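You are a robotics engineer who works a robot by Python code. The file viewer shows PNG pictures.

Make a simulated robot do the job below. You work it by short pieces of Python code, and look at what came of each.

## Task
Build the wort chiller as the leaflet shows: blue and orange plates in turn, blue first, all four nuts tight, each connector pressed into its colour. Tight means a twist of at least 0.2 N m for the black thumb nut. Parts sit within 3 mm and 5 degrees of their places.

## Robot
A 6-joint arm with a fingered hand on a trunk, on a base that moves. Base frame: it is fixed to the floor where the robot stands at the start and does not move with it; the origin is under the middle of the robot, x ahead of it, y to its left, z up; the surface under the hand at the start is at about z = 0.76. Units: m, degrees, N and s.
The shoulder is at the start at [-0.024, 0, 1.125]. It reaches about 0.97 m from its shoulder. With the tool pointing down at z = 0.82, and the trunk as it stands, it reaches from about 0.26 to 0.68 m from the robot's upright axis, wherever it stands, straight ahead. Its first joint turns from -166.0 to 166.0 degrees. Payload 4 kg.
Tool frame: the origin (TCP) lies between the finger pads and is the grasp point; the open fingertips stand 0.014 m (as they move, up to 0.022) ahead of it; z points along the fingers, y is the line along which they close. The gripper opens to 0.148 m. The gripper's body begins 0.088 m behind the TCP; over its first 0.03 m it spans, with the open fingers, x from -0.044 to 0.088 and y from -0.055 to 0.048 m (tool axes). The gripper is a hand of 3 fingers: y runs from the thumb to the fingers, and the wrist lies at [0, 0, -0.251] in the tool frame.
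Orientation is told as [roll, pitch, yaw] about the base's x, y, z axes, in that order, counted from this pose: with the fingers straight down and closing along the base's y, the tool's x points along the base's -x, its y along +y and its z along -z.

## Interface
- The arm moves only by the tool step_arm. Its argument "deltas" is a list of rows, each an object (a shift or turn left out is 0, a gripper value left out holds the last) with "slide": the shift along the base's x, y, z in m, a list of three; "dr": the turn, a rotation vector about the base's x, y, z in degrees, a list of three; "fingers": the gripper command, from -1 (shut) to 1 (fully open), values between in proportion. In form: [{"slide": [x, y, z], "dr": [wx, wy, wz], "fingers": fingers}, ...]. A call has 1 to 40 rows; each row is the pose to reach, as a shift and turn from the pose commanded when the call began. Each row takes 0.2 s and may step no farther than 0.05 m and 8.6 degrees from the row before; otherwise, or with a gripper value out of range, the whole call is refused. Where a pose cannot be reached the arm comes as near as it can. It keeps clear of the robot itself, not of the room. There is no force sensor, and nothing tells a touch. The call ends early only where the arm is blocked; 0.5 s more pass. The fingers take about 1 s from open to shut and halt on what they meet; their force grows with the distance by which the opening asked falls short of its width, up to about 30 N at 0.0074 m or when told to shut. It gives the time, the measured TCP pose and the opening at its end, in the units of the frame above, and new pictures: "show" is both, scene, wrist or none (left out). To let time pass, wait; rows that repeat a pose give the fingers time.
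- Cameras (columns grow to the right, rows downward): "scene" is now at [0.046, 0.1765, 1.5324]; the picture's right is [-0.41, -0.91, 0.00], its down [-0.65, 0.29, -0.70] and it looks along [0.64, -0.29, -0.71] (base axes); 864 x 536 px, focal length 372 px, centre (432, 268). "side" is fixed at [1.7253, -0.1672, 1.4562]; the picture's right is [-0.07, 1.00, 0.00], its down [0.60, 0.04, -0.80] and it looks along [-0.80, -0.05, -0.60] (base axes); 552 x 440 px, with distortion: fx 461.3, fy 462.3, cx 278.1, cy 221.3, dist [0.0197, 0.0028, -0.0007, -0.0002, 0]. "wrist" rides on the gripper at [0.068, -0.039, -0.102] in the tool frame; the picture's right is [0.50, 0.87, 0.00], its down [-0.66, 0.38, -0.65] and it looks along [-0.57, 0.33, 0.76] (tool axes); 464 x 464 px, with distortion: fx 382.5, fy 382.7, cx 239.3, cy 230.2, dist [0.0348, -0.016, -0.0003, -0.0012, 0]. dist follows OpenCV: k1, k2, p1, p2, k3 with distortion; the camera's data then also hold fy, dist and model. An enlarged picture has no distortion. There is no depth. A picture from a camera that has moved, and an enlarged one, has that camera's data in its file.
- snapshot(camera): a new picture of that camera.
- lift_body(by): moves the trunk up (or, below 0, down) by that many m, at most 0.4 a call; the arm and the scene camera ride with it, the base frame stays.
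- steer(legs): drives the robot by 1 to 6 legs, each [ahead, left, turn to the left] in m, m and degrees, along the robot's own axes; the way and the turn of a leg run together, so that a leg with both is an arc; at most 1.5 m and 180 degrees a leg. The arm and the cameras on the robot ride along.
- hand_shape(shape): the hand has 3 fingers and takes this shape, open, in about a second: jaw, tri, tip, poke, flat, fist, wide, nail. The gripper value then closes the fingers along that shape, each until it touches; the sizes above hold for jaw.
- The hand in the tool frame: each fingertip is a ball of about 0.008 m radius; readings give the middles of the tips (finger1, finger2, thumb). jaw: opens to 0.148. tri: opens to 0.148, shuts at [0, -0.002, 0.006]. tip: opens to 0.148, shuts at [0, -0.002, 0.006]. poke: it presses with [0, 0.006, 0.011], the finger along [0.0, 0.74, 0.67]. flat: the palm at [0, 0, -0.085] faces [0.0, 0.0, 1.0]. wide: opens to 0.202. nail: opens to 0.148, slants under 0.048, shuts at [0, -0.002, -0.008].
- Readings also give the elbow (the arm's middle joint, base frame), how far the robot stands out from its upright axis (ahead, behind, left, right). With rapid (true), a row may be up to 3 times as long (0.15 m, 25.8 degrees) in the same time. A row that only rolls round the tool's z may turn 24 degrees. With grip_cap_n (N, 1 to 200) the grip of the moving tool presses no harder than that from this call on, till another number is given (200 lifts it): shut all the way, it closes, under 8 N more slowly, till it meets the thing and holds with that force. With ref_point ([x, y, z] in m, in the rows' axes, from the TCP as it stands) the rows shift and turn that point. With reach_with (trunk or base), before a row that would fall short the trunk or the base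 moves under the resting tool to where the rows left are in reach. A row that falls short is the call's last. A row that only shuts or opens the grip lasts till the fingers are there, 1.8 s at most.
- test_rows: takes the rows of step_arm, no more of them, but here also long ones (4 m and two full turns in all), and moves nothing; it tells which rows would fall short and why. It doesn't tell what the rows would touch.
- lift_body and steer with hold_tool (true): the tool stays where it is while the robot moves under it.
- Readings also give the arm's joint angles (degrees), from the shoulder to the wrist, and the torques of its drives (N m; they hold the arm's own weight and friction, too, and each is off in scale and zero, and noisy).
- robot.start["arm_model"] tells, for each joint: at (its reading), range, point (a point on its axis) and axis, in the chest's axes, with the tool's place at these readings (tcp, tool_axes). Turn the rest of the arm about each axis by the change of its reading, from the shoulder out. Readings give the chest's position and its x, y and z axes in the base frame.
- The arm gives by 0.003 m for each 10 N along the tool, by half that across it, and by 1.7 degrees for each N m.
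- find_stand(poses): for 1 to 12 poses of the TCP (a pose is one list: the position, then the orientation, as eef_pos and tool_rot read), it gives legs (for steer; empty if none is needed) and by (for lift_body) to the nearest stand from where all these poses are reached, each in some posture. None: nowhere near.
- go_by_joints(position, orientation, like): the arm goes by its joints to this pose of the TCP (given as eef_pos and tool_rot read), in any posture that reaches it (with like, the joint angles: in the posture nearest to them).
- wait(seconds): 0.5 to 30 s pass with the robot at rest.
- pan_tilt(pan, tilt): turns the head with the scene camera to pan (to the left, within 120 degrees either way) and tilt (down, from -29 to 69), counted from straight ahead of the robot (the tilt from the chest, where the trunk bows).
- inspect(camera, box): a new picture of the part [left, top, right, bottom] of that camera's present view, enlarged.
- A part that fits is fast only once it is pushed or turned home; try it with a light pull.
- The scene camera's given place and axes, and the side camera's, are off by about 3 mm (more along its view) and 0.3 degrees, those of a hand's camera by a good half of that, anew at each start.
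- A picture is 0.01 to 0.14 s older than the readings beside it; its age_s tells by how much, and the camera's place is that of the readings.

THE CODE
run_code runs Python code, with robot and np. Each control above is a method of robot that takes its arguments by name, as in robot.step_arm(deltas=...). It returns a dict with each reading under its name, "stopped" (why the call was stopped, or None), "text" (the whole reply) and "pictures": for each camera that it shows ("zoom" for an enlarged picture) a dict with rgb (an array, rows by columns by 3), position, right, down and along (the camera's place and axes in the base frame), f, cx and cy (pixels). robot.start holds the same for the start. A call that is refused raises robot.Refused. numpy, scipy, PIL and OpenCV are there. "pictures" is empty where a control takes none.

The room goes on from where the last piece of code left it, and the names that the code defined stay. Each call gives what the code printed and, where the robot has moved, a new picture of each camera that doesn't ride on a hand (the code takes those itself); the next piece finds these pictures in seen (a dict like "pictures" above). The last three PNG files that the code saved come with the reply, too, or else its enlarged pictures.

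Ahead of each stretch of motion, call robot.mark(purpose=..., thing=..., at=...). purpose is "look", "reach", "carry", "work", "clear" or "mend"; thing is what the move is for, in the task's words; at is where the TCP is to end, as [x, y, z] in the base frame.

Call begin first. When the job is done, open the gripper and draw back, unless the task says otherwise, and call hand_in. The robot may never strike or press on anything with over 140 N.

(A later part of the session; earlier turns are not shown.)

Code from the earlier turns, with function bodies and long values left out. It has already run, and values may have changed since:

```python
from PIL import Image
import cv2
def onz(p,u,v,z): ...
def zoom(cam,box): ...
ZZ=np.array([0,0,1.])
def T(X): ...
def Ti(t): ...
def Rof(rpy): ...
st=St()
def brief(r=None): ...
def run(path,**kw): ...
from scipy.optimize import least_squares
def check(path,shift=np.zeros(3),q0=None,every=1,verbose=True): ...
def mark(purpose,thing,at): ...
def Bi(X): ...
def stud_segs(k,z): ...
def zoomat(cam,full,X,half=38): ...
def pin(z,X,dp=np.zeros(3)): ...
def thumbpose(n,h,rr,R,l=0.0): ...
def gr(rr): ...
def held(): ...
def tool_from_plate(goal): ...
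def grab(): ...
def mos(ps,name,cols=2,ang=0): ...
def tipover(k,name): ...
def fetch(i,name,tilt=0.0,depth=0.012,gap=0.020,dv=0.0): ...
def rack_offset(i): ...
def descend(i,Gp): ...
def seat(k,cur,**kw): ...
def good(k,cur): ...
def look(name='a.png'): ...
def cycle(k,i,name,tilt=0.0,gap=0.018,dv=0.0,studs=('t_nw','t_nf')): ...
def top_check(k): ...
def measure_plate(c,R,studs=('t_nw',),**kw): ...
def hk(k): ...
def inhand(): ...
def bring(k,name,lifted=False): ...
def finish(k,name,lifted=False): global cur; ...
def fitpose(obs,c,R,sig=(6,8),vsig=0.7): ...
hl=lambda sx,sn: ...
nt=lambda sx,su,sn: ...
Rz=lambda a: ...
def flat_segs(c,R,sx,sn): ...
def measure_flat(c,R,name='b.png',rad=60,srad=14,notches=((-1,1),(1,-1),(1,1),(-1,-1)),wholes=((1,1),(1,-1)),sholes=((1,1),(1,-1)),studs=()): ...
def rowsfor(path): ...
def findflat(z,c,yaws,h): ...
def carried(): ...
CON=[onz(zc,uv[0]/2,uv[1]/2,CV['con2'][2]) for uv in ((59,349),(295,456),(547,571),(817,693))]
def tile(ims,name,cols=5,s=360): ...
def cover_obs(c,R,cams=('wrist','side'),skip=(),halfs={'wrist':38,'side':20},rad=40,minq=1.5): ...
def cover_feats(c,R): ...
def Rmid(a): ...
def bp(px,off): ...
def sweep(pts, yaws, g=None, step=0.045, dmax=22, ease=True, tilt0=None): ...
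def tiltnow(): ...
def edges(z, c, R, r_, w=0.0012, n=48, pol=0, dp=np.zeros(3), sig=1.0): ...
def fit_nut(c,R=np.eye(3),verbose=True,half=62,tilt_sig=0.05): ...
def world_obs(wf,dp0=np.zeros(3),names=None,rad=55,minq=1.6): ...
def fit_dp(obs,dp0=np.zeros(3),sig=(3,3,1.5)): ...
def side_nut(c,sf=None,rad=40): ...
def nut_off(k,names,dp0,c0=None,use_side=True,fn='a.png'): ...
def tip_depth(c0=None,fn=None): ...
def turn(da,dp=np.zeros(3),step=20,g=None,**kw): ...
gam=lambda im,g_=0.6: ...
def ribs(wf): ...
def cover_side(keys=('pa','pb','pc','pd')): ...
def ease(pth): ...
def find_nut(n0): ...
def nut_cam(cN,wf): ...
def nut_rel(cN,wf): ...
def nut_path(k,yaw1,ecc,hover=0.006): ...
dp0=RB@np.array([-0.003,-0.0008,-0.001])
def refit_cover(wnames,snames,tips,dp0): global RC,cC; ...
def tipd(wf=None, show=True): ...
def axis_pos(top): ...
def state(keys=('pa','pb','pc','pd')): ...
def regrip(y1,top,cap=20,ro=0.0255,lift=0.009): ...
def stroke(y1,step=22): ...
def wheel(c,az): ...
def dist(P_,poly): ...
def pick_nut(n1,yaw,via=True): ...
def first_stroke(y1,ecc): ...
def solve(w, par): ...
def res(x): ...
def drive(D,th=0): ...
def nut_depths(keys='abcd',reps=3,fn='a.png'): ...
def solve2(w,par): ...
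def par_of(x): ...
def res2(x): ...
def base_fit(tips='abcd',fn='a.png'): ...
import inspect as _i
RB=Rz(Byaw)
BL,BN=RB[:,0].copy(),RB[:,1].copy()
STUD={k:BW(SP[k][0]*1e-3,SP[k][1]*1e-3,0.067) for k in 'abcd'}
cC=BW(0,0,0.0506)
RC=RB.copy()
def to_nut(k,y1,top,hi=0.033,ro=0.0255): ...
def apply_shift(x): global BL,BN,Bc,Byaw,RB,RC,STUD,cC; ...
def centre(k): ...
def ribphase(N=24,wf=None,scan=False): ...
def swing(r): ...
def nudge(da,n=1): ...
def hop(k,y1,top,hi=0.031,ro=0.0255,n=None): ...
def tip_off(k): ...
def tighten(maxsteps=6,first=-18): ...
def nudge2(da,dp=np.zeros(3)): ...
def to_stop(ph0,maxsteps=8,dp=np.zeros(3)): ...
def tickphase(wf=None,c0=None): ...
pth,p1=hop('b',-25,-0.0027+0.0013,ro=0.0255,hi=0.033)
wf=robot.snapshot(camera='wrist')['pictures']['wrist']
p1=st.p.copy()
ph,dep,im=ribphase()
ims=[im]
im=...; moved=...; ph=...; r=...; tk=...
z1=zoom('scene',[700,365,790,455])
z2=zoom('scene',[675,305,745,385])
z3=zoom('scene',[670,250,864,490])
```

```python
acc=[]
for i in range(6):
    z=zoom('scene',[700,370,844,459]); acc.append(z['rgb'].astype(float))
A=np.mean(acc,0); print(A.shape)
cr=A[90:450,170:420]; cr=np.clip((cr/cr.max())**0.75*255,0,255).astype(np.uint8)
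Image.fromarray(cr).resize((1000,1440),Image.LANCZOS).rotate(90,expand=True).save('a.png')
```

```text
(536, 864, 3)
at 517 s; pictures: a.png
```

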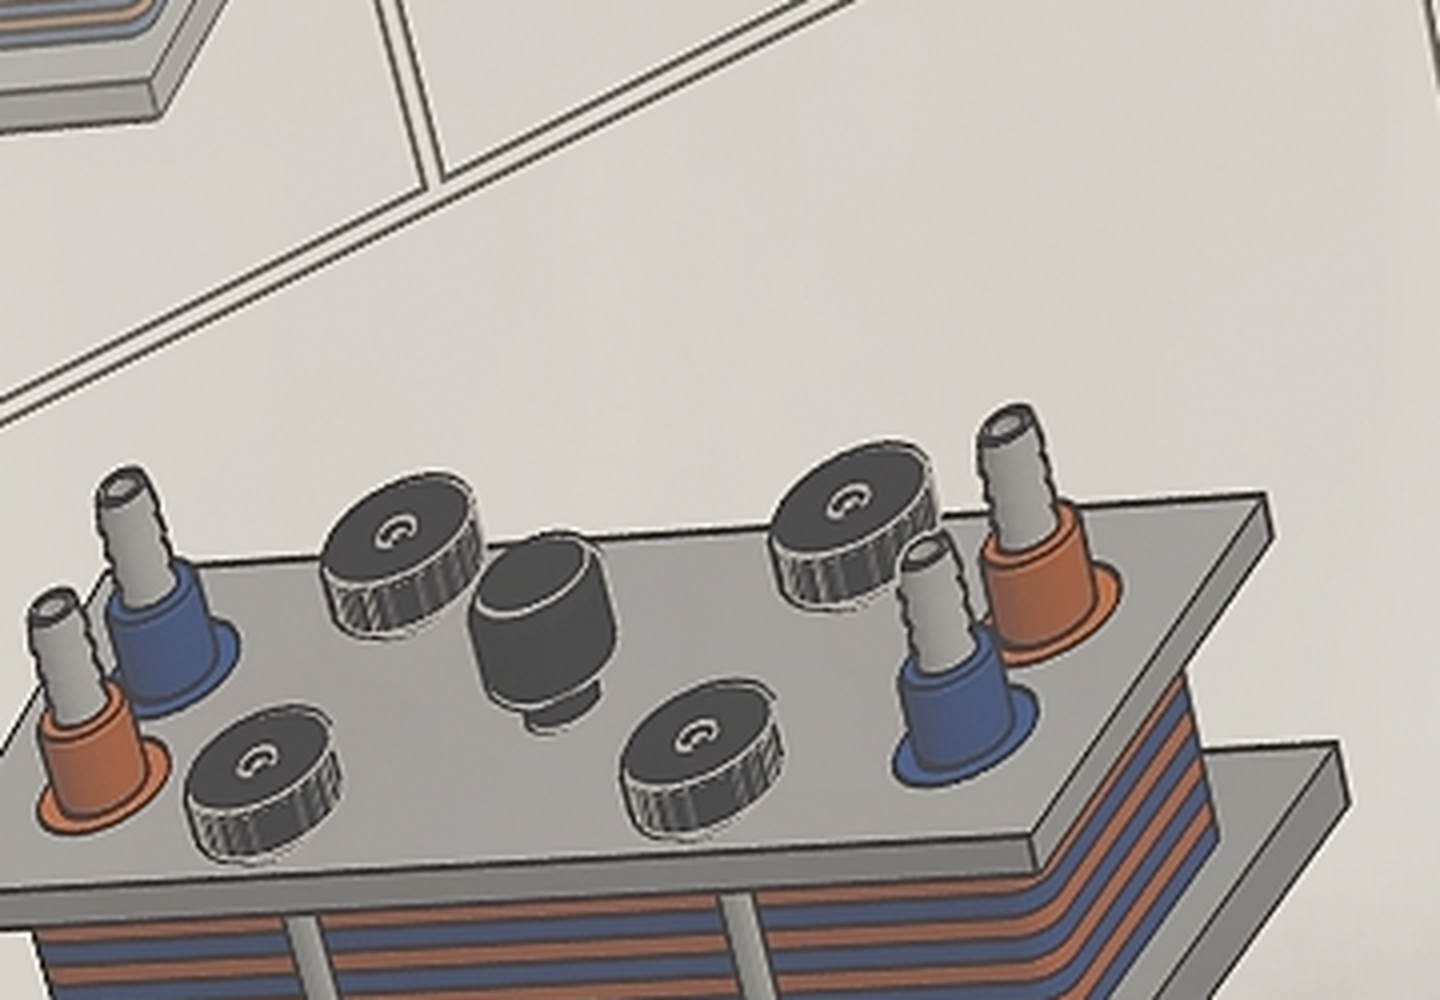

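```python
ims=[]; moved=True; tk=tickphase()[0]
for i in range(3):
    r,im,s,ph=nudge2(-17 if moved else -7.5); ims.append(im); t2=tickphase(); print('    ticks',t2)
    moved=abs((t2[0]-tk+5.6)%11.25-5.6)>1.5; tk=t2[0]
    if s.min()<-20 or r['joint torques'][-1]>0.55: break
tile(ims,'a.png',4,450); nut_depths('abcd',reps=5,fn='b.png'); _=cover_side()
```

```text
yaw -100 J6 0.39  J1 3.7 J2 -29.7 J4 0.1 J5 1.2 swing [ 4. -1.  1.] r [15.4 19.9 16.7] z [4.3 5.7 4.8] rib 10.7 depth -3.10 [-0.9  2.5  1.7]
    ticks (np.float64(1.7), 849)
yaw -118 J6 0.10  J1 9.5 J2 -28.1 J4 -2.1 J5 -0.4 swing [128.  79.   1.] r [12.8 13.7 12.3] z [-9.  -3.1  2.9] rib 8.9 depth -0.75 [-3.7 -0.7  3.3]
    ticks (np.float64(5.5), 102)
yaw -134 J6 0.14  J1 9.3 J2 -22.1 J4 -2.2 J5 -0.3 swing [143.  66.  -3.] r [ 6.9 12.8  9. ] z [-1.5  3.6  1.9] rib 6.3 depth -2.30 [-4.1 -0.   6.4]
    ticks (np.float64(7.8), 69)
nut top vs tip (relative, absolute) {'a': [-2.57, -2.44], 'b': [-4.09, -2.55], 'c': [-2.6, -2.4], 'd': [-2.42, -2.29]}
cover ports, mm up {'pa': (-0.07, 1.4), 'pb': (-0.96, 1.4), 'pc': (0.28, 2.4), 'pd': (0.12, 2.4)}
at 520 s; pictures: scene, side, a.png, b.png
```

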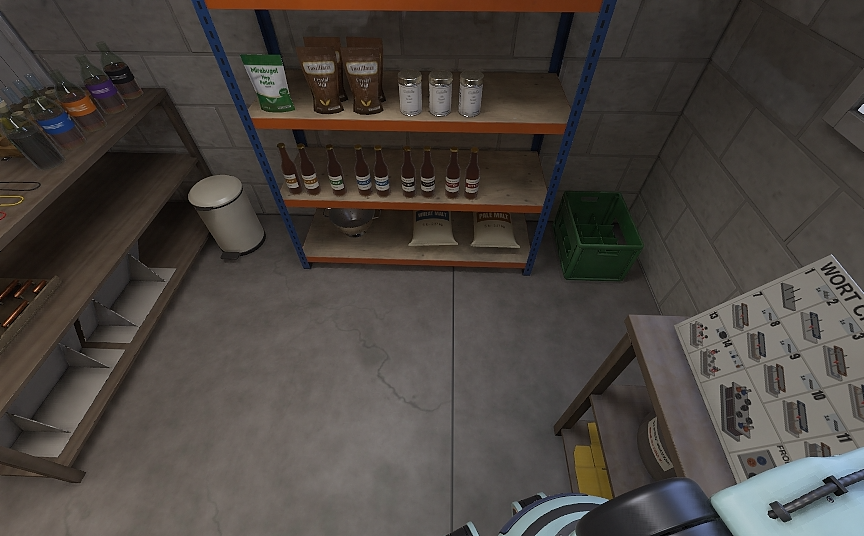

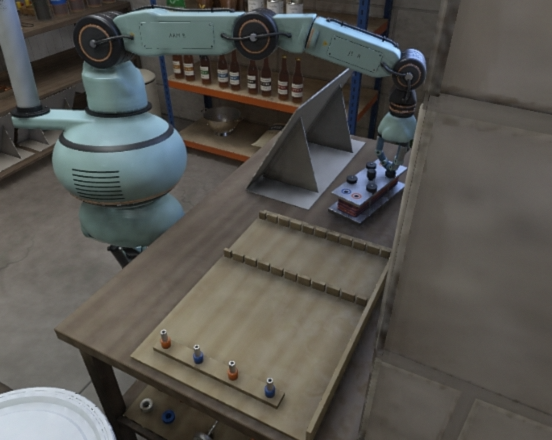

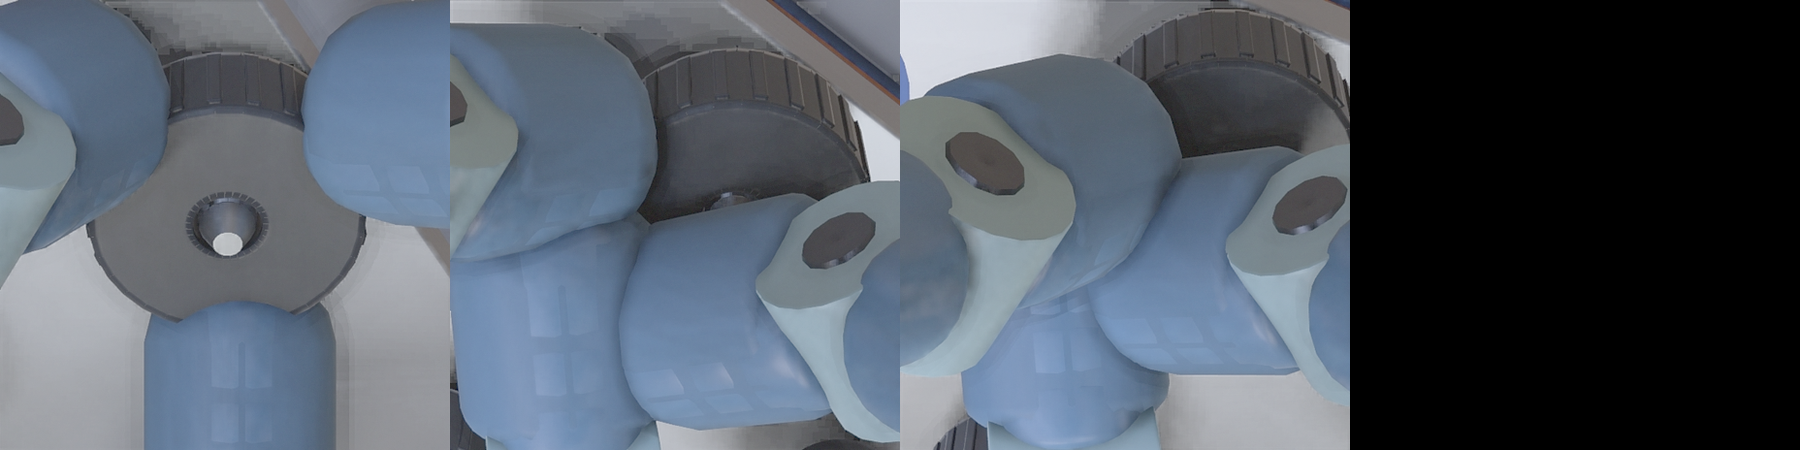

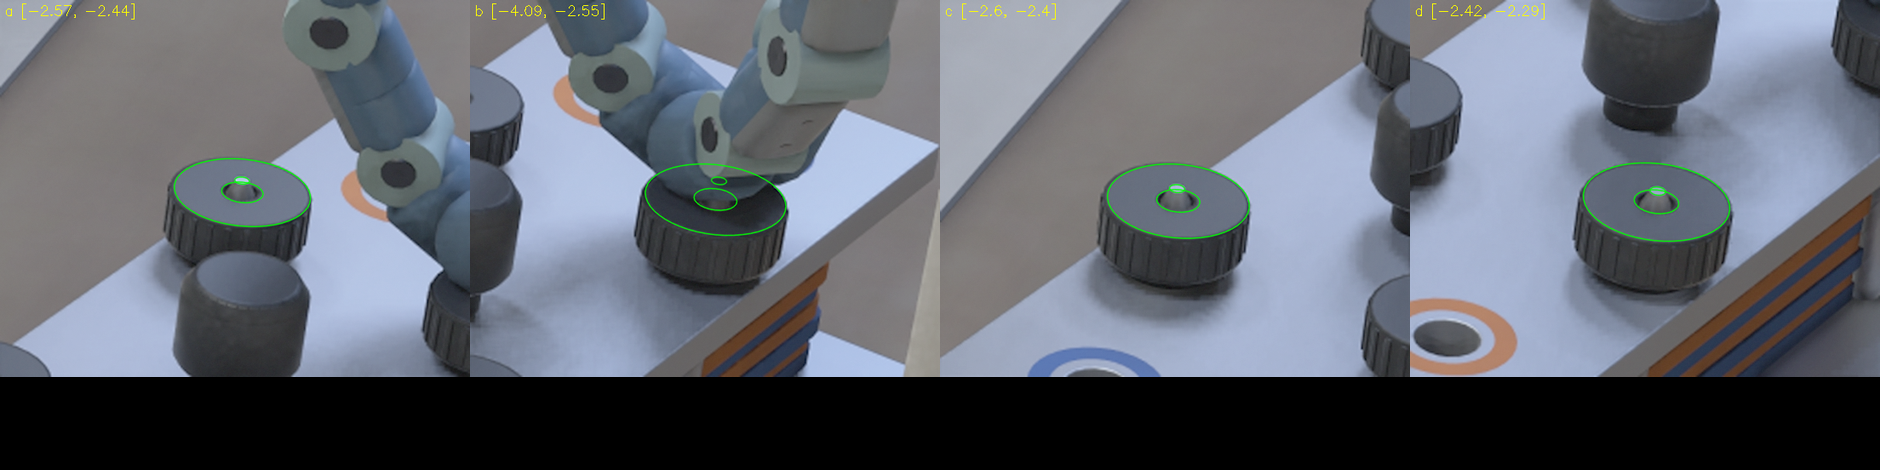

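```python
p0=st.p.copy(); mark('mend','black thumb nut',p0+ZZ*0.02)
r=run([(p0+ZZ*0.008,st.R,-1),(p0+ZZ*0.018,st.R,-1),(p0+ZZ*0.02,st.R,gr(0.0255))]); brief(r); print(r['joint torques'],r['fingertips'])
x2=base_fit('acd',fn='c.png')
wf=robot.snapshot(camera='wrist')['pictures']['wrist']; ims=[gam(wf['rgb'])]
for i in range(2):
    d,im,ct=tipd2(STUD['b']-dp0+ZZ*0.0003*i); ims.append(im)
print(tickphase(c0=ct),ribphase(c0=ct)[:2])
tile(ims,'a.png',3,600); nut_depths('abcd',reps=5,fn='b.png'); _=cover_side()
```

```text
t 520.9 T [0.6072 0.3145 0.8637] rot [0.4, 0.0, -134.5] gap 0.0336 q [95.9, 78.3, 0.0, 27.8, 7.6, 74.9, 125.7] stop None
[3.14, -27.74, 0.5, -7.11, 0.02, -0.03, -0.02] [[0.0213, 0.0121, 0.0059], [-0.0213, 0.0129, 0.0064], [0.0008, -0.0246, 0.0061]]
base shift l,n (mm), yaw [ 0.01 -0.04  0.  ] [-1.  -2.7  3.7 -2.  -0.8 -0.3 -0.2  0.8  0.8  1.2 -0.2  0.4]
nut top above tip -3.00 mm
nut top above tip -3.00 mm
(np.float64(0.8), 1226) (np.float64(9.136054902304338), np.float64(-0.0030000000000000087))
nut top vs tip (relative, absolute) {'a': [-2.59, -2.46], 'b': [-2.72, -2.7], 'c': [-2.58, -2.38], 'd': [-2.32, -2.19]}
cover ports, mm up {'pa': (-0.15, 1.7), 'pb': (-0.1, 1.7), 'pc': (0.31, 2.4), 'pd': (0.14, 2.4)}
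at 521 s; pictures: scene, side, c.png, a.png, b.png
```

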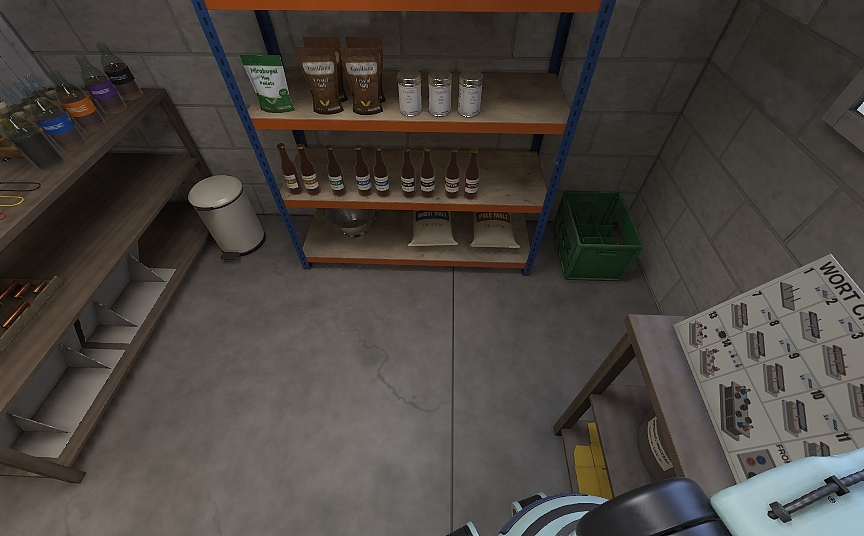

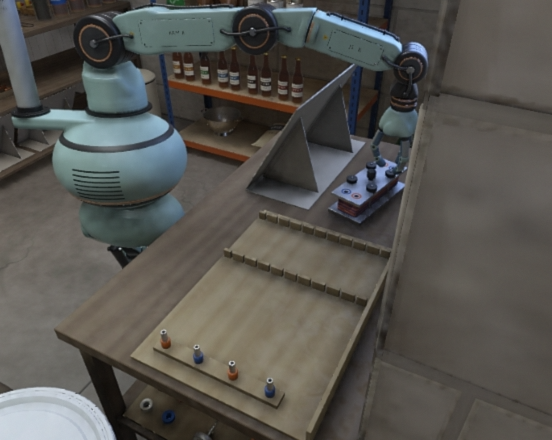

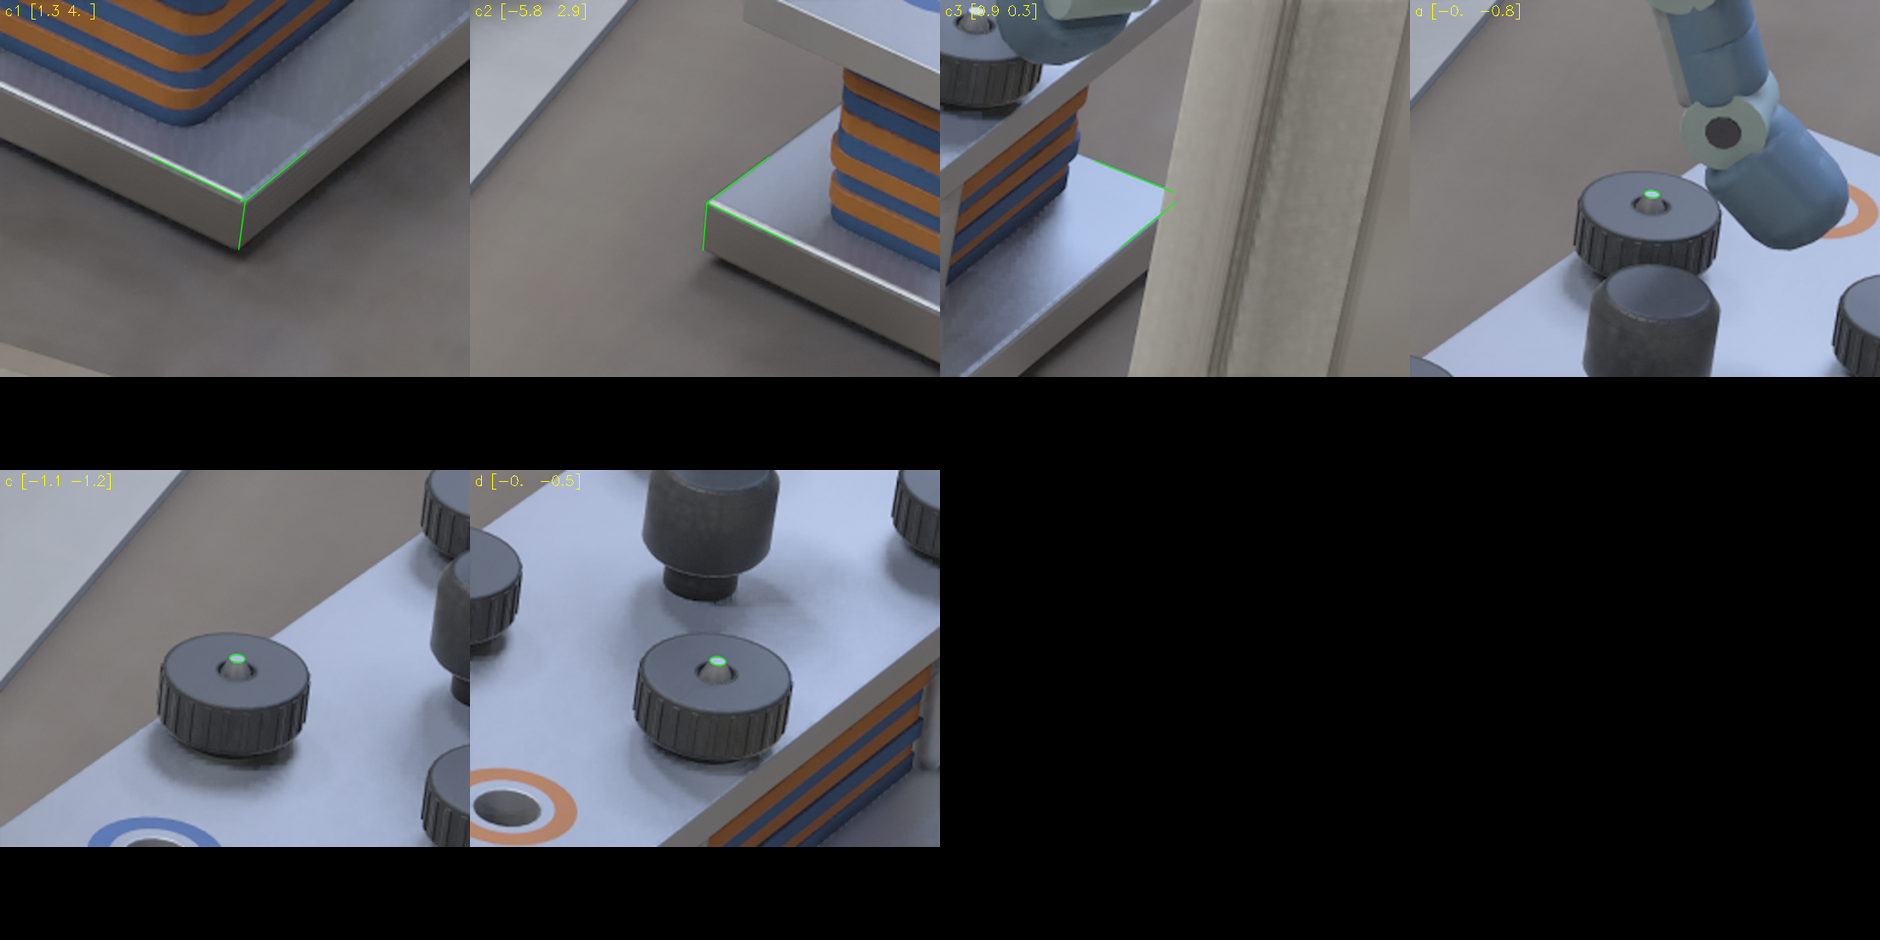

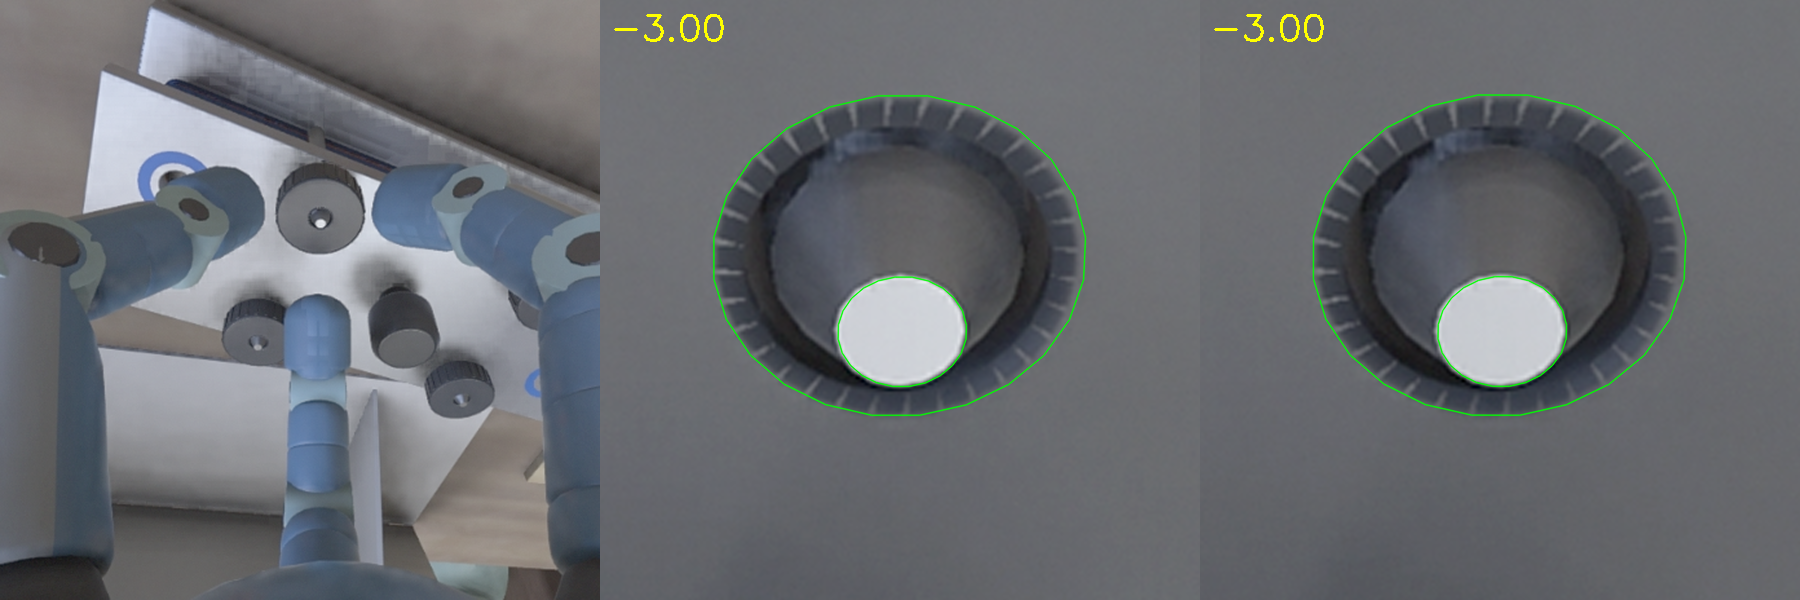

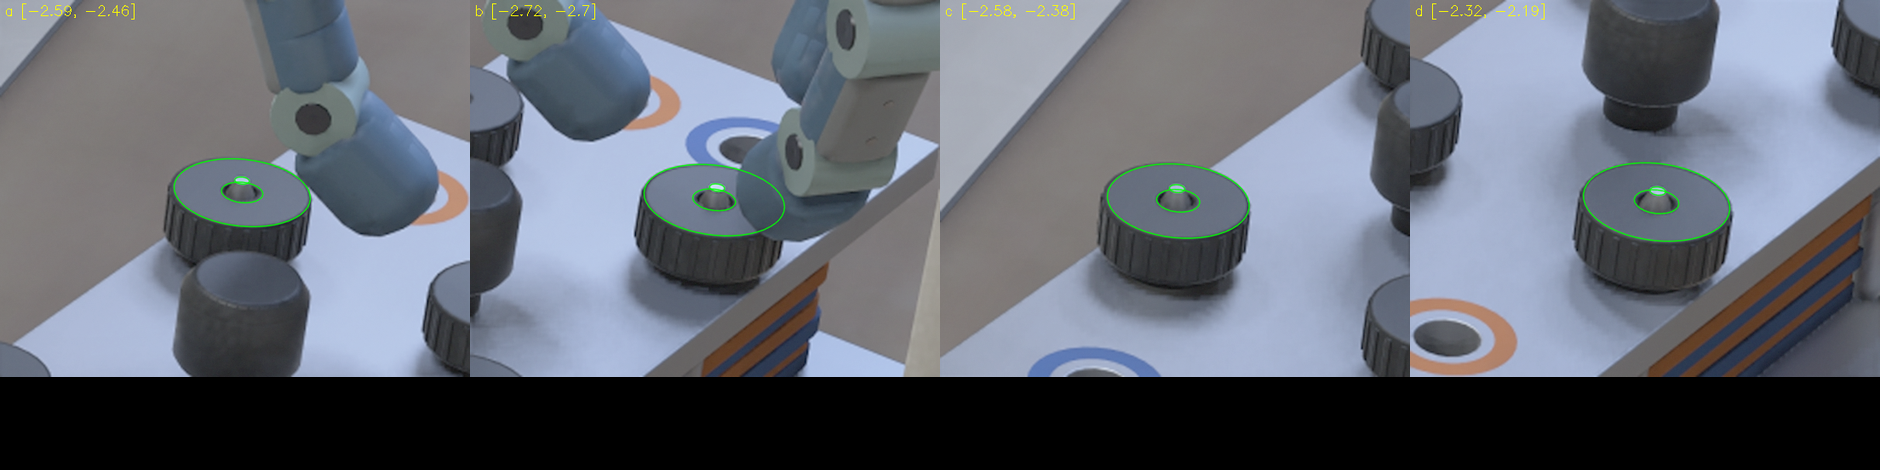

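```python
def nutview(k,reps=3,c0=None):
    out=[]
    for rep in range(reps):
        wf=robot.snapshot(camera='wrist')['pictures']['wrist']; dep,im,ct=tipd2(STUD[k]-dp0 if c0 is None else c0,wf,show=False)
        z=zoomat('wrist',wf,ct+ZZ*dep*0.5,39); o=z['position']
        def fitc(c,r_,pol,ws,free_r=True):
            for w2 in ws:
                E=edges(z,c,np.eye(3),r_,w2,n=96,pol=pol,sig=0.8); P_=np.array([onz(z,e[1][0],e[1][1],c[2]) for e in E]); st_=np.array([e[2] for e in E]); m=st_>0.35*np.median(st_); P_=P_[m]
                s_=least_squares(lambda x:(np.linalg.norm(P_[:,:2]-c[:2]-x[:2]*1e-3,axis=1)-r_-x[2]*1e-3)/0.00003,np.zeros(3),loss='cauchy'); c=c+np.r_[s_.x[:2]*1e-3,0]; r_=r_+s_.x[2]*1e-3
            return c,r_,float(np.median(np.abs(s_.fun))*0.03)
        ct,rt,e1=fitc(ct,0.00142,-1,(0.0003,0.0002))
        cn,rn,e2=fitc(ct+ZZ*dep,0.00408,1,(0.00035,0.0002,0.00015))
        out.append((o,ct,cn,rt,rn,e1,e2))
    o=np.mean([x[0] for x in out],0); ct=np.mean([x[1] for x in out],0); d=np.mean([x[2]-x[1] for x in out],0); u=(ct+d-o)/np.linalg.norm(ct+d-o)
    f_=np.r_[u[:2],0]/np.linalg.norm(u[:2]); s_=np.cross(ZZ,f_); t=np.linalg.norm(u[:2])/abs(u[2])
    print(k,'az %.0f  off-vertical %.0f  depth if centred %.3f  sideways %.3f  r tip %.3f r ring %.3f res %.3f %.3f'%(np.degrees(np.arctan2(f_[1],f_[0])),np.degrees(np.arctan(t)),(d[2]+d@f_/t)*1e3,d@s_*1e3,np.mean([x[3] for x in out])*1e3,np.mean([x[4] for x in out])*1e3,out[0][5],out[0][6]),
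          np.round([((x[2]-x[1])[2]+(x[2]-x[1])@f_/t)*1e3 for x in out],3))
    return d,u
def solve_views(vs):
    A=np.zeros((3,3)); b=np.zeros(3)
    for d,u in vs: M=np.eye(3)-np.outer(u,u); A+=M; b+=M@d
    x=np.linalg.solve(A,b); print('nut top centre - tip (l,n,z) mm',np.round(RB.T@x*1e3,3),'res',[round(float(np.linalg.norm((np.eye(3)-np.outer(u,u))@(x-d))*1e3),3) for d,u in vs]); return x
VB=[nutview('b')]
for k in 'ac':
    try: nutview(k)
    except Exception as e: print(k,e)
```

```text
b az -102  off-vertical 32  depth if centred -2.959  sideways -0.009  r tip 1.407 r ring 3.981 res 0.013 0.031 [-2.948 -2.965 -2.962]
a az -112  off-vertical 46  depth if centred -2.568  sideways -0.003  r tip 1.393 r ring 3.960 res 0.019 0.025 [-2.573 -2.561 -2.569]
c az -84  off-vertical 54  depth if centred -2.701  sideways 0.017  r tip 1.390 r ring 3.939 res 0.019 0.039 [-2.693 -2.688 -2.721]
at 521 s; pictures: 2372_zoom.png, 2374_zoom.png, 2375_zoom.png
```

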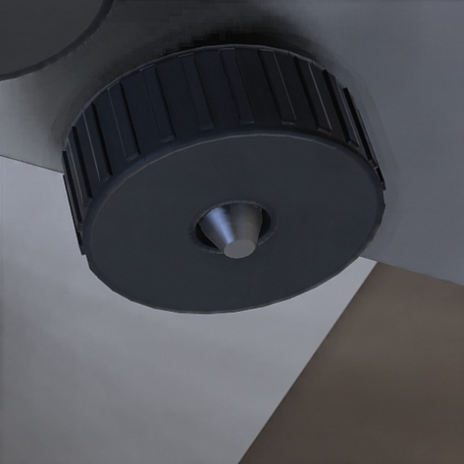

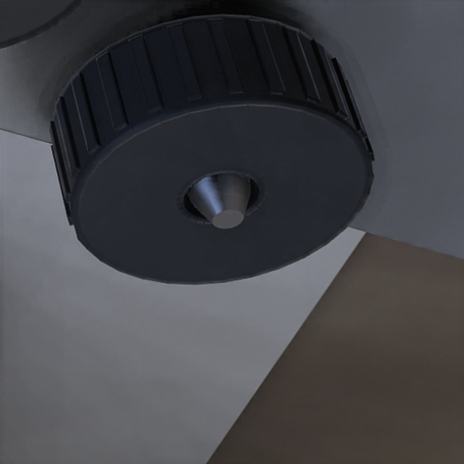

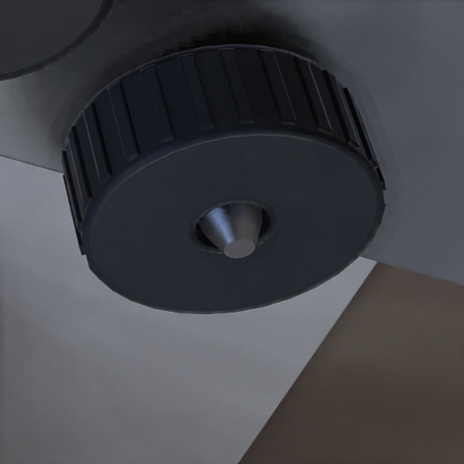

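```python
import linecache
keys=sorted([k for k in linecache.cache if str(k).startswith('code')],key=lambda s:int(''.join(ch for ch in s if ch.isdigit()) or 0))
print(len(keys),keys[0],keys[-1])
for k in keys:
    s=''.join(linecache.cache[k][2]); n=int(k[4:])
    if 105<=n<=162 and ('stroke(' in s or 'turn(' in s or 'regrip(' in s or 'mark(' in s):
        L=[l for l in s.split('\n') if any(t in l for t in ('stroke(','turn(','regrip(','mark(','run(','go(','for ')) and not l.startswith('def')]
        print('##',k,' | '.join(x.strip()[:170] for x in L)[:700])
```

```text
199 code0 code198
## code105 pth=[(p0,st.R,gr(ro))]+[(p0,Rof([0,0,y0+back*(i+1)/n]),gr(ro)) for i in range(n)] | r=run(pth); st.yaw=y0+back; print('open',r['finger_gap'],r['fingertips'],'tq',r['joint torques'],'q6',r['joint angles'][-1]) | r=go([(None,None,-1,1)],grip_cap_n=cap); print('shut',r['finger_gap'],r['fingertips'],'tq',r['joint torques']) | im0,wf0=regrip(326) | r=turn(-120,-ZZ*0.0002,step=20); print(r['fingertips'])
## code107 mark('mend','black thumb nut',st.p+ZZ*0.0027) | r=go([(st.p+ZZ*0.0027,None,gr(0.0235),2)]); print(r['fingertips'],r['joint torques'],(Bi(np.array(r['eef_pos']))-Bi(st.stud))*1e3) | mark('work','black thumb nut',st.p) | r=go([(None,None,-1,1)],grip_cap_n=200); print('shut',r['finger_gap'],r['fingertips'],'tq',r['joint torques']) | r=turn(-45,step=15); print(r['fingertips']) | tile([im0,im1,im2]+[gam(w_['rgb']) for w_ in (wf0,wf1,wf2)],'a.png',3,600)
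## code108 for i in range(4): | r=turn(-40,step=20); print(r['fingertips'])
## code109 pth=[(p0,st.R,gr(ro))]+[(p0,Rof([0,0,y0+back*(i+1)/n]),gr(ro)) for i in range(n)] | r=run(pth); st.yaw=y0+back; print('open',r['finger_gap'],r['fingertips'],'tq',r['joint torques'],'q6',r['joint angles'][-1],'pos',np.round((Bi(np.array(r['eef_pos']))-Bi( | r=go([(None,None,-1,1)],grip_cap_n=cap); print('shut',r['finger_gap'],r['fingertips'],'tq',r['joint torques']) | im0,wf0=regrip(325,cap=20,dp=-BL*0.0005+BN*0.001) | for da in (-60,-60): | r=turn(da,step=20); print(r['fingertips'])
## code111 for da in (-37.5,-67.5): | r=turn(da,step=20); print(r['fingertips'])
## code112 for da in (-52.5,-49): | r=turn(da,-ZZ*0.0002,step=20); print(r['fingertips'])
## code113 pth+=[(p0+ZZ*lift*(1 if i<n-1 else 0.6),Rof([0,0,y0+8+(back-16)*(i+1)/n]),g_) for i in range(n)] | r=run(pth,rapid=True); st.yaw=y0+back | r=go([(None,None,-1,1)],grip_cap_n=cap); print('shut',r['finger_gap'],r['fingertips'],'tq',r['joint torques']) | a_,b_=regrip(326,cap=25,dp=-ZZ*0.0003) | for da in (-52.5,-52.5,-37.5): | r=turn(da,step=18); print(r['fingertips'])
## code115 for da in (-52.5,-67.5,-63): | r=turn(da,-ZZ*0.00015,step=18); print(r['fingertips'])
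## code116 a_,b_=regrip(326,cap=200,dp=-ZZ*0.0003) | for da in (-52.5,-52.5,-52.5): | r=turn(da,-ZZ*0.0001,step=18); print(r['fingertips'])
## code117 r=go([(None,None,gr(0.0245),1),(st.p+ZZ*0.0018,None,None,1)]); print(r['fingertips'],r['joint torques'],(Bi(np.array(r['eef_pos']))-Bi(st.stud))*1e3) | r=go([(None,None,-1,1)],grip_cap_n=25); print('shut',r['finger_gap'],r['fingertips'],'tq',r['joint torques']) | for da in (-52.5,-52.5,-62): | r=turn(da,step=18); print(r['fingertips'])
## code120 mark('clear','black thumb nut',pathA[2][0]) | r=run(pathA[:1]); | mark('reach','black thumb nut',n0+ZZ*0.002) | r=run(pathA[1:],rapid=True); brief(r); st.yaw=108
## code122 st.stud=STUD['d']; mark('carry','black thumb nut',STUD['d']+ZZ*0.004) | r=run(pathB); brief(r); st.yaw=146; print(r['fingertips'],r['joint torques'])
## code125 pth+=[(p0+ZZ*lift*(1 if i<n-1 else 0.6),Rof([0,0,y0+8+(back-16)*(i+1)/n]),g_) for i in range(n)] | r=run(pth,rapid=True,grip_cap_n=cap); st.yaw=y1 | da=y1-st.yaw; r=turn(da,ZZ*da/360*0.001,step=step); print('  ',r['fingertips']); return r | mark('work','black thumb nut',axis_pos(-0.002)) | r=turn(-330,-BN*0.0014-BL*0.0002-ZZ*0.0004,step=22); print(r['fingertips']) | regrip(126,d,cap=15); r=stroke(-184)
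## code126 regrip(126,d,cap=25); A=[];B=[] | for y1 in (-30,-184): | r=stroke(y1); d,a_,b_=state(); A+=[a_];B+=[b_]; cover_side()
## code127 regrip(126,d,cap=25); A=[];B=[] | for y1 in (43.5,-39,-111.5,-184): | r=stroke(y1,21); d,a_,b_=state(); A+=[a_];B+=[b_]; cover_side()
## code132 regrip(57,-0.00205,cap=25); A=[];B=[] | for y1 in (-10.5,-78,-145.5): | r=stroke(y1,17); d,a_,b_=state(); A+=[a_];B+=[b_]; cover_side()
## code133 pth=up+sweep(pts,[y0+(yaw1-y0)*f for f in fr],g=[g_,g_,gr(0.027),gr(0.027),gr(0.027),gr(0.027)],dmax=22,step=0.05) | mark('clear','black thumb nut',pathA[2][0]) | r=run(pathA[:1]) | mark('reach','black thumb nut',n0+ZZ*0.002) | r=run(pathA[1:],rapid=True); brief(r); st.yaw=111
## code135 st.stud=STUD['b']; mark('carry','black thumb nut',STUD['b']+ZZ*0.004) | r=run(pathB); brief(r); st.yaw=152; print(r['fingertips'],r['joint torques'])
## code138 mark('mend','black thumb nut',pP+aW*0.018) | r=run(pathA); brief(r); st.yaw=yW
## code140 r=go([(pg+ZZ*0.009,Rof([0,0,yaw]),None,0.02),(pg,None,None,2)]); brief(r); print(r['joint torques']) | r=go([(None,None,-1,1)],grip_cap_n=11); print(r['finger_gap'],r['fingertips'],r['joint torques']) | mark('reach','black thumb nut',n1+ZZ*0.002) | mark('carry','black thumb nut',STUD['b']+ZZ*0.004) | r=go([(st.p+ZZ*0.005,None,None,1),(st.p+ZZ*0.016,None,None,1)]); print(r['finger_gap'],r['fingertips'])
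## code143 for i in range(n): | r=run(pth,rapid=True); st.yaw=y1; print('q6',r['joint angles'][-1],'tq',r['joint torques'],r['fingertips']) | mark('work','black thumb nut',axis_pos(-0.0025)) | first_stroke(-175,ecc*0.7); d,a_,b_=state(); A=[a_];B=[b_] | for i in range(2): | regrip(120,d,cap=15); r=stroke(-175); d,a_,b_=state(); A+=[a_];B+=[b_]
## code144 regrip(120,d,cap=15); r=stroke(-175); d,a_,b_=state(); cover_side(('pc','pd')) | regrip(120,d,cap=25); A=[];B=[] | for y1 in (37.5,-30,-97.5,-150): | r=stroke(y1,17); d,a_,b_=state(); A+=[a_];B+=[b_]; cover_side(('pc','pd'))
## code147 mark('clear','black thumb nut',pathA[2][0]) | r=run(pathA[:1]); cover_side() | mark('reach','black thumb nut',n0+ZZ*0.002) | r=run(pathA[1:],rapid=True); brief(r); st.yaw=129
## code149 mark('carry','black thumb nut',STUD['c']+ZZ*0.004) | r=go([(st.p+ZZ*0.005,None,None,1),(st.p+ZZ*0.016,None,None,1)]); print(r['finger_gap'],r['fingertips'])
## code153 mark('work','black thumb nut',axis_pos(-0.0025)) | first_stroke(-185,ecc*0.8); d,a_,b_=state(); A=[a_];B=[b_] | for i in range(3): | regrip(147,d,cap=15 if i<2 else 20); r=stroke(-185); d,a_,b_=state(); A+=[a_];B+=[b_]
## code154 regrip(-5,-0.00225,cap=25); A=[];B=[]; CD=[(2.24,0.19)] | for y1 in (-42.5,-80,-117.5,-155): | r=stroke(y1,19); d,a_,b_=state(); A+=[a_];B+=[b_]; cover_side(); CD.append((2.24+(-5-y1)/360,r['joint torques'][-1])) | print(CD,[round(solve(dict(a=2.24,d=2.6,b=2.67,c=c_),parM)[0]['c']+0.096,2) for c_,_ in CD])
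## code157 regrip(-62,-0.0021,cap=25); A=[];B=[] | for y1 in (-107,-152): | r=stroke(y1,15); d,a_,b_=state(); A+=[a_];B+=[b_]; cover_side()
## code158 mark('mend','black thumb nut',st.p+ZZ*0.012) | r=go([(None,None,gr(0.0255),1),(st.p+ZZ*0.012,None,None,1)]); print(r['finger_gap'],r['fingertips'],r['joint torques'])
at 521 s; pictures: none, as the robot has not moved
```

```python
p1=STUD['b']+BL*(-0.0010)+BN*0.0011+ZZ*(-0.00296+0.0033)
mark('work','black thumb nut',p1)
r=run([(p1+ZZ*0.008,Rof([0,0,-128]),st.g),(p1,Rof([0,0,-125]),st.g)]); st.yaw=-125
w=tip_off('b'); VB.append(nutview('b')); tk0=tickphase()[0]; print('ticks free',tk0)
p1=p1+BL*w[0]*0.7+BN*w[1]*0.7
r=run([(p1,st.R,-1)],grip_cap_n=25); print('shut',r['finger_gap'],swing(r),r['joint torques']); ims=[]
for da in (-17,-7,-6,-5):
    r,im,s,ph=nudge2(da); ims.append(im); t2=tickphase(); print('    ticks',t2)
    if abs((t2[0]-tk0+5.6)%11.25-5.6)>2.5 or np.abs(s).max()>20 or r['joint torques'][-1]>0.48: break
tile(ims,'a.png',4,450)
```

```text
tip rel tool axis [ 1.92  0.73 -0.52] depth -2.80
b az -92  off-vertical 36  depth if centred -2.970  sideways -0.006  r tip 1.406 r ring 4.008 res 0.009 0.025 [-2.973 -2.971 -2.964]
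ticks free 0.8
shut 0.0218 (array([ 2., -2.,  3.]), array([16.8, 18.6, 17. ])) [4.53, -27.91, 0.35, -5.72, -0.6, -0.11, -0.01]
yaw -142 J6 0.15  J1 4.6 J2 -26.2 J4 -0.5 J5 0.6 swing [-12. -12.   3.] r [16.6 18.5 17. ] z [4.8 5.2 5.7] rib 7.3 depth -3.00 [1.5 1.9 1. ]
    ticks (np.float64(0.8), 1163)
yaw -149 J6 0.20  J1 4.3 J2 -27.4 J4 0.1 J5 0.3 swing [-16. -11.   0.] r [16.6 18.9 15.7] z [4.8 4.3 4.9] rib 2.1 depth -3.00 [1.6 2.5 0.9]
    ticks (np.float64(0.6), 1185)
yaw -155 J6 0.31  J1 3.0 J2 -27.1 J4 0.4 J5 0.8 swing [-18. -14.   0.] r [16.6 18.6 15.7] z [4.2 5.4 4.9] rib 12.0 depth -3.05 [1.6 1.5 1. ]
    ticks (np.float64(11.1), 1220)
yaw -160 J6 0.60  J1 1.3 J2 -27.6 J4 0.9 J5 0.7 swing [-19. -13.   0.] r [15.8 18.8 15.7] z [4.3 5.  4.9] rib 9.1 depth -3.00 [1.7 2.4 2.3]
    ticks (np.float64(11.1), 1188)
at 526 s; pictures: scene, side, a.png
```

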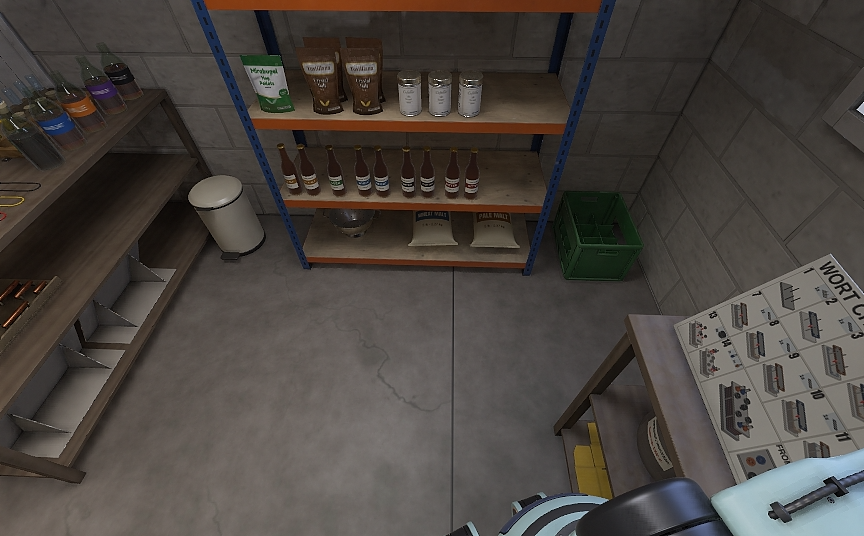

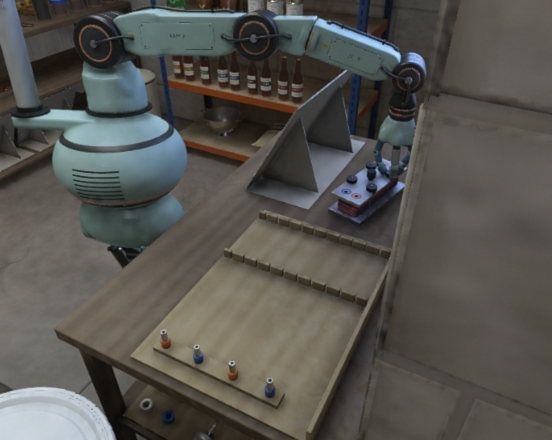

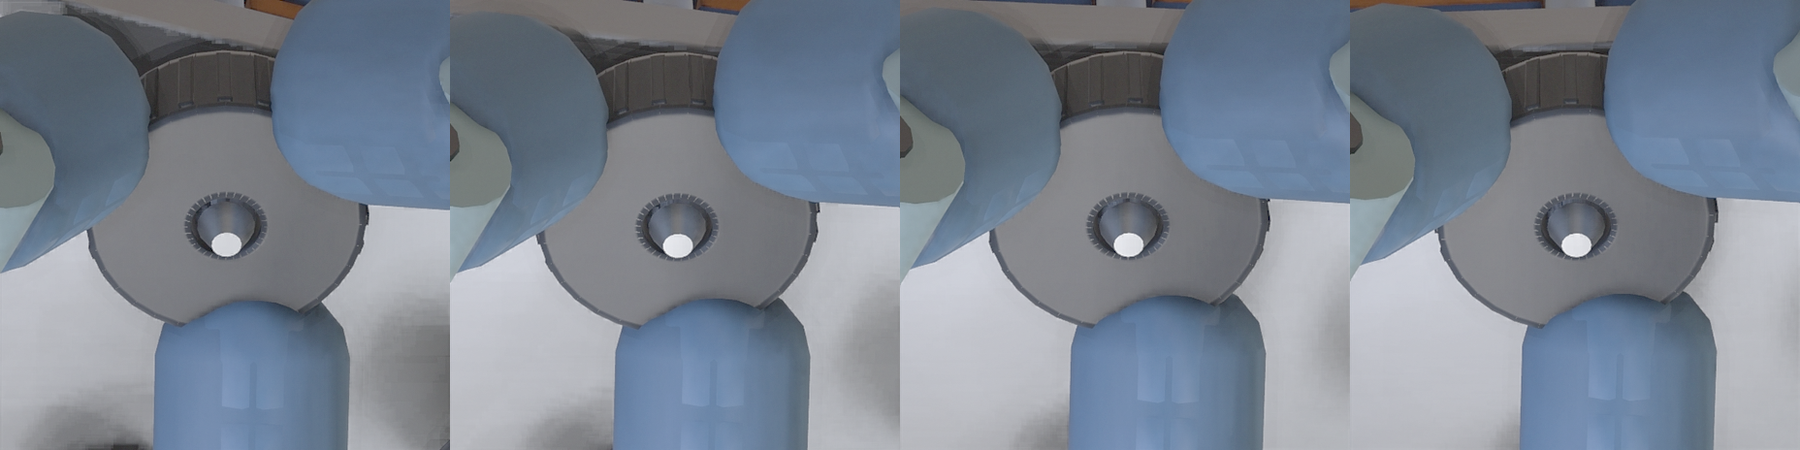

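```python
sf=robot.snapshot(camera='side')['pictures']['side']; print(CON); ims=[]
for X in (CON if not isinstance(CON,dict) else CON.values()):
    X=np.array(X); z=zoomat('side',sf,X-ZZ*0.018,22); im=gam(z['rgb'],0.7).copy()
    for h in range(0,60,10):
        uv=pin(z,X-ZZ*h*1e-3); cv2.circle(im,(int(uv[0]),int(uv[1])),2,(0,255,0),-1); cv2.putText(im,str(h),(int(uv[0])+70,int(uv[1])),0,0.45,(0,255,0),1)
    ims.append(im)
tile(ims,'a.png',2,900)
for k in ('pa','pb','pc','pd'):
    X=cC+RC@cover_feats(cC,RC)[k][0]; print(k,T(X),np.linalg.norm(T(X)[:2]-np.array([0.803,-0.377])))
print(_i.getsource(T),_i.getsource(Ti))
```

```text
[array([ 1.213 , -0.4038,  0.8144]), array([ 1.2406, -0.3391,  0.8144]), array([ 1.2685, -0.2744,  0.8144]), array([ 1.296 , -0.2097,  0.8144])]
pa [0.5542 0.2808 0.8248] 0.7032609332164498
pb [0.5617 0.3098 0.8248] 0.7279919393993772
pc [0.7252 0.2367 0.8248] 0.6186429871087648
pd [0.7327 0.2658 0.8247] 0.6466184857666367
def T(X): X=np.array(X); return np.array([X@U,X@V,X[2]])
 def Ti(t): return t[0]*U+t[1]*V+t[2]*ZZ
at 526 s; pictures: a.png
```

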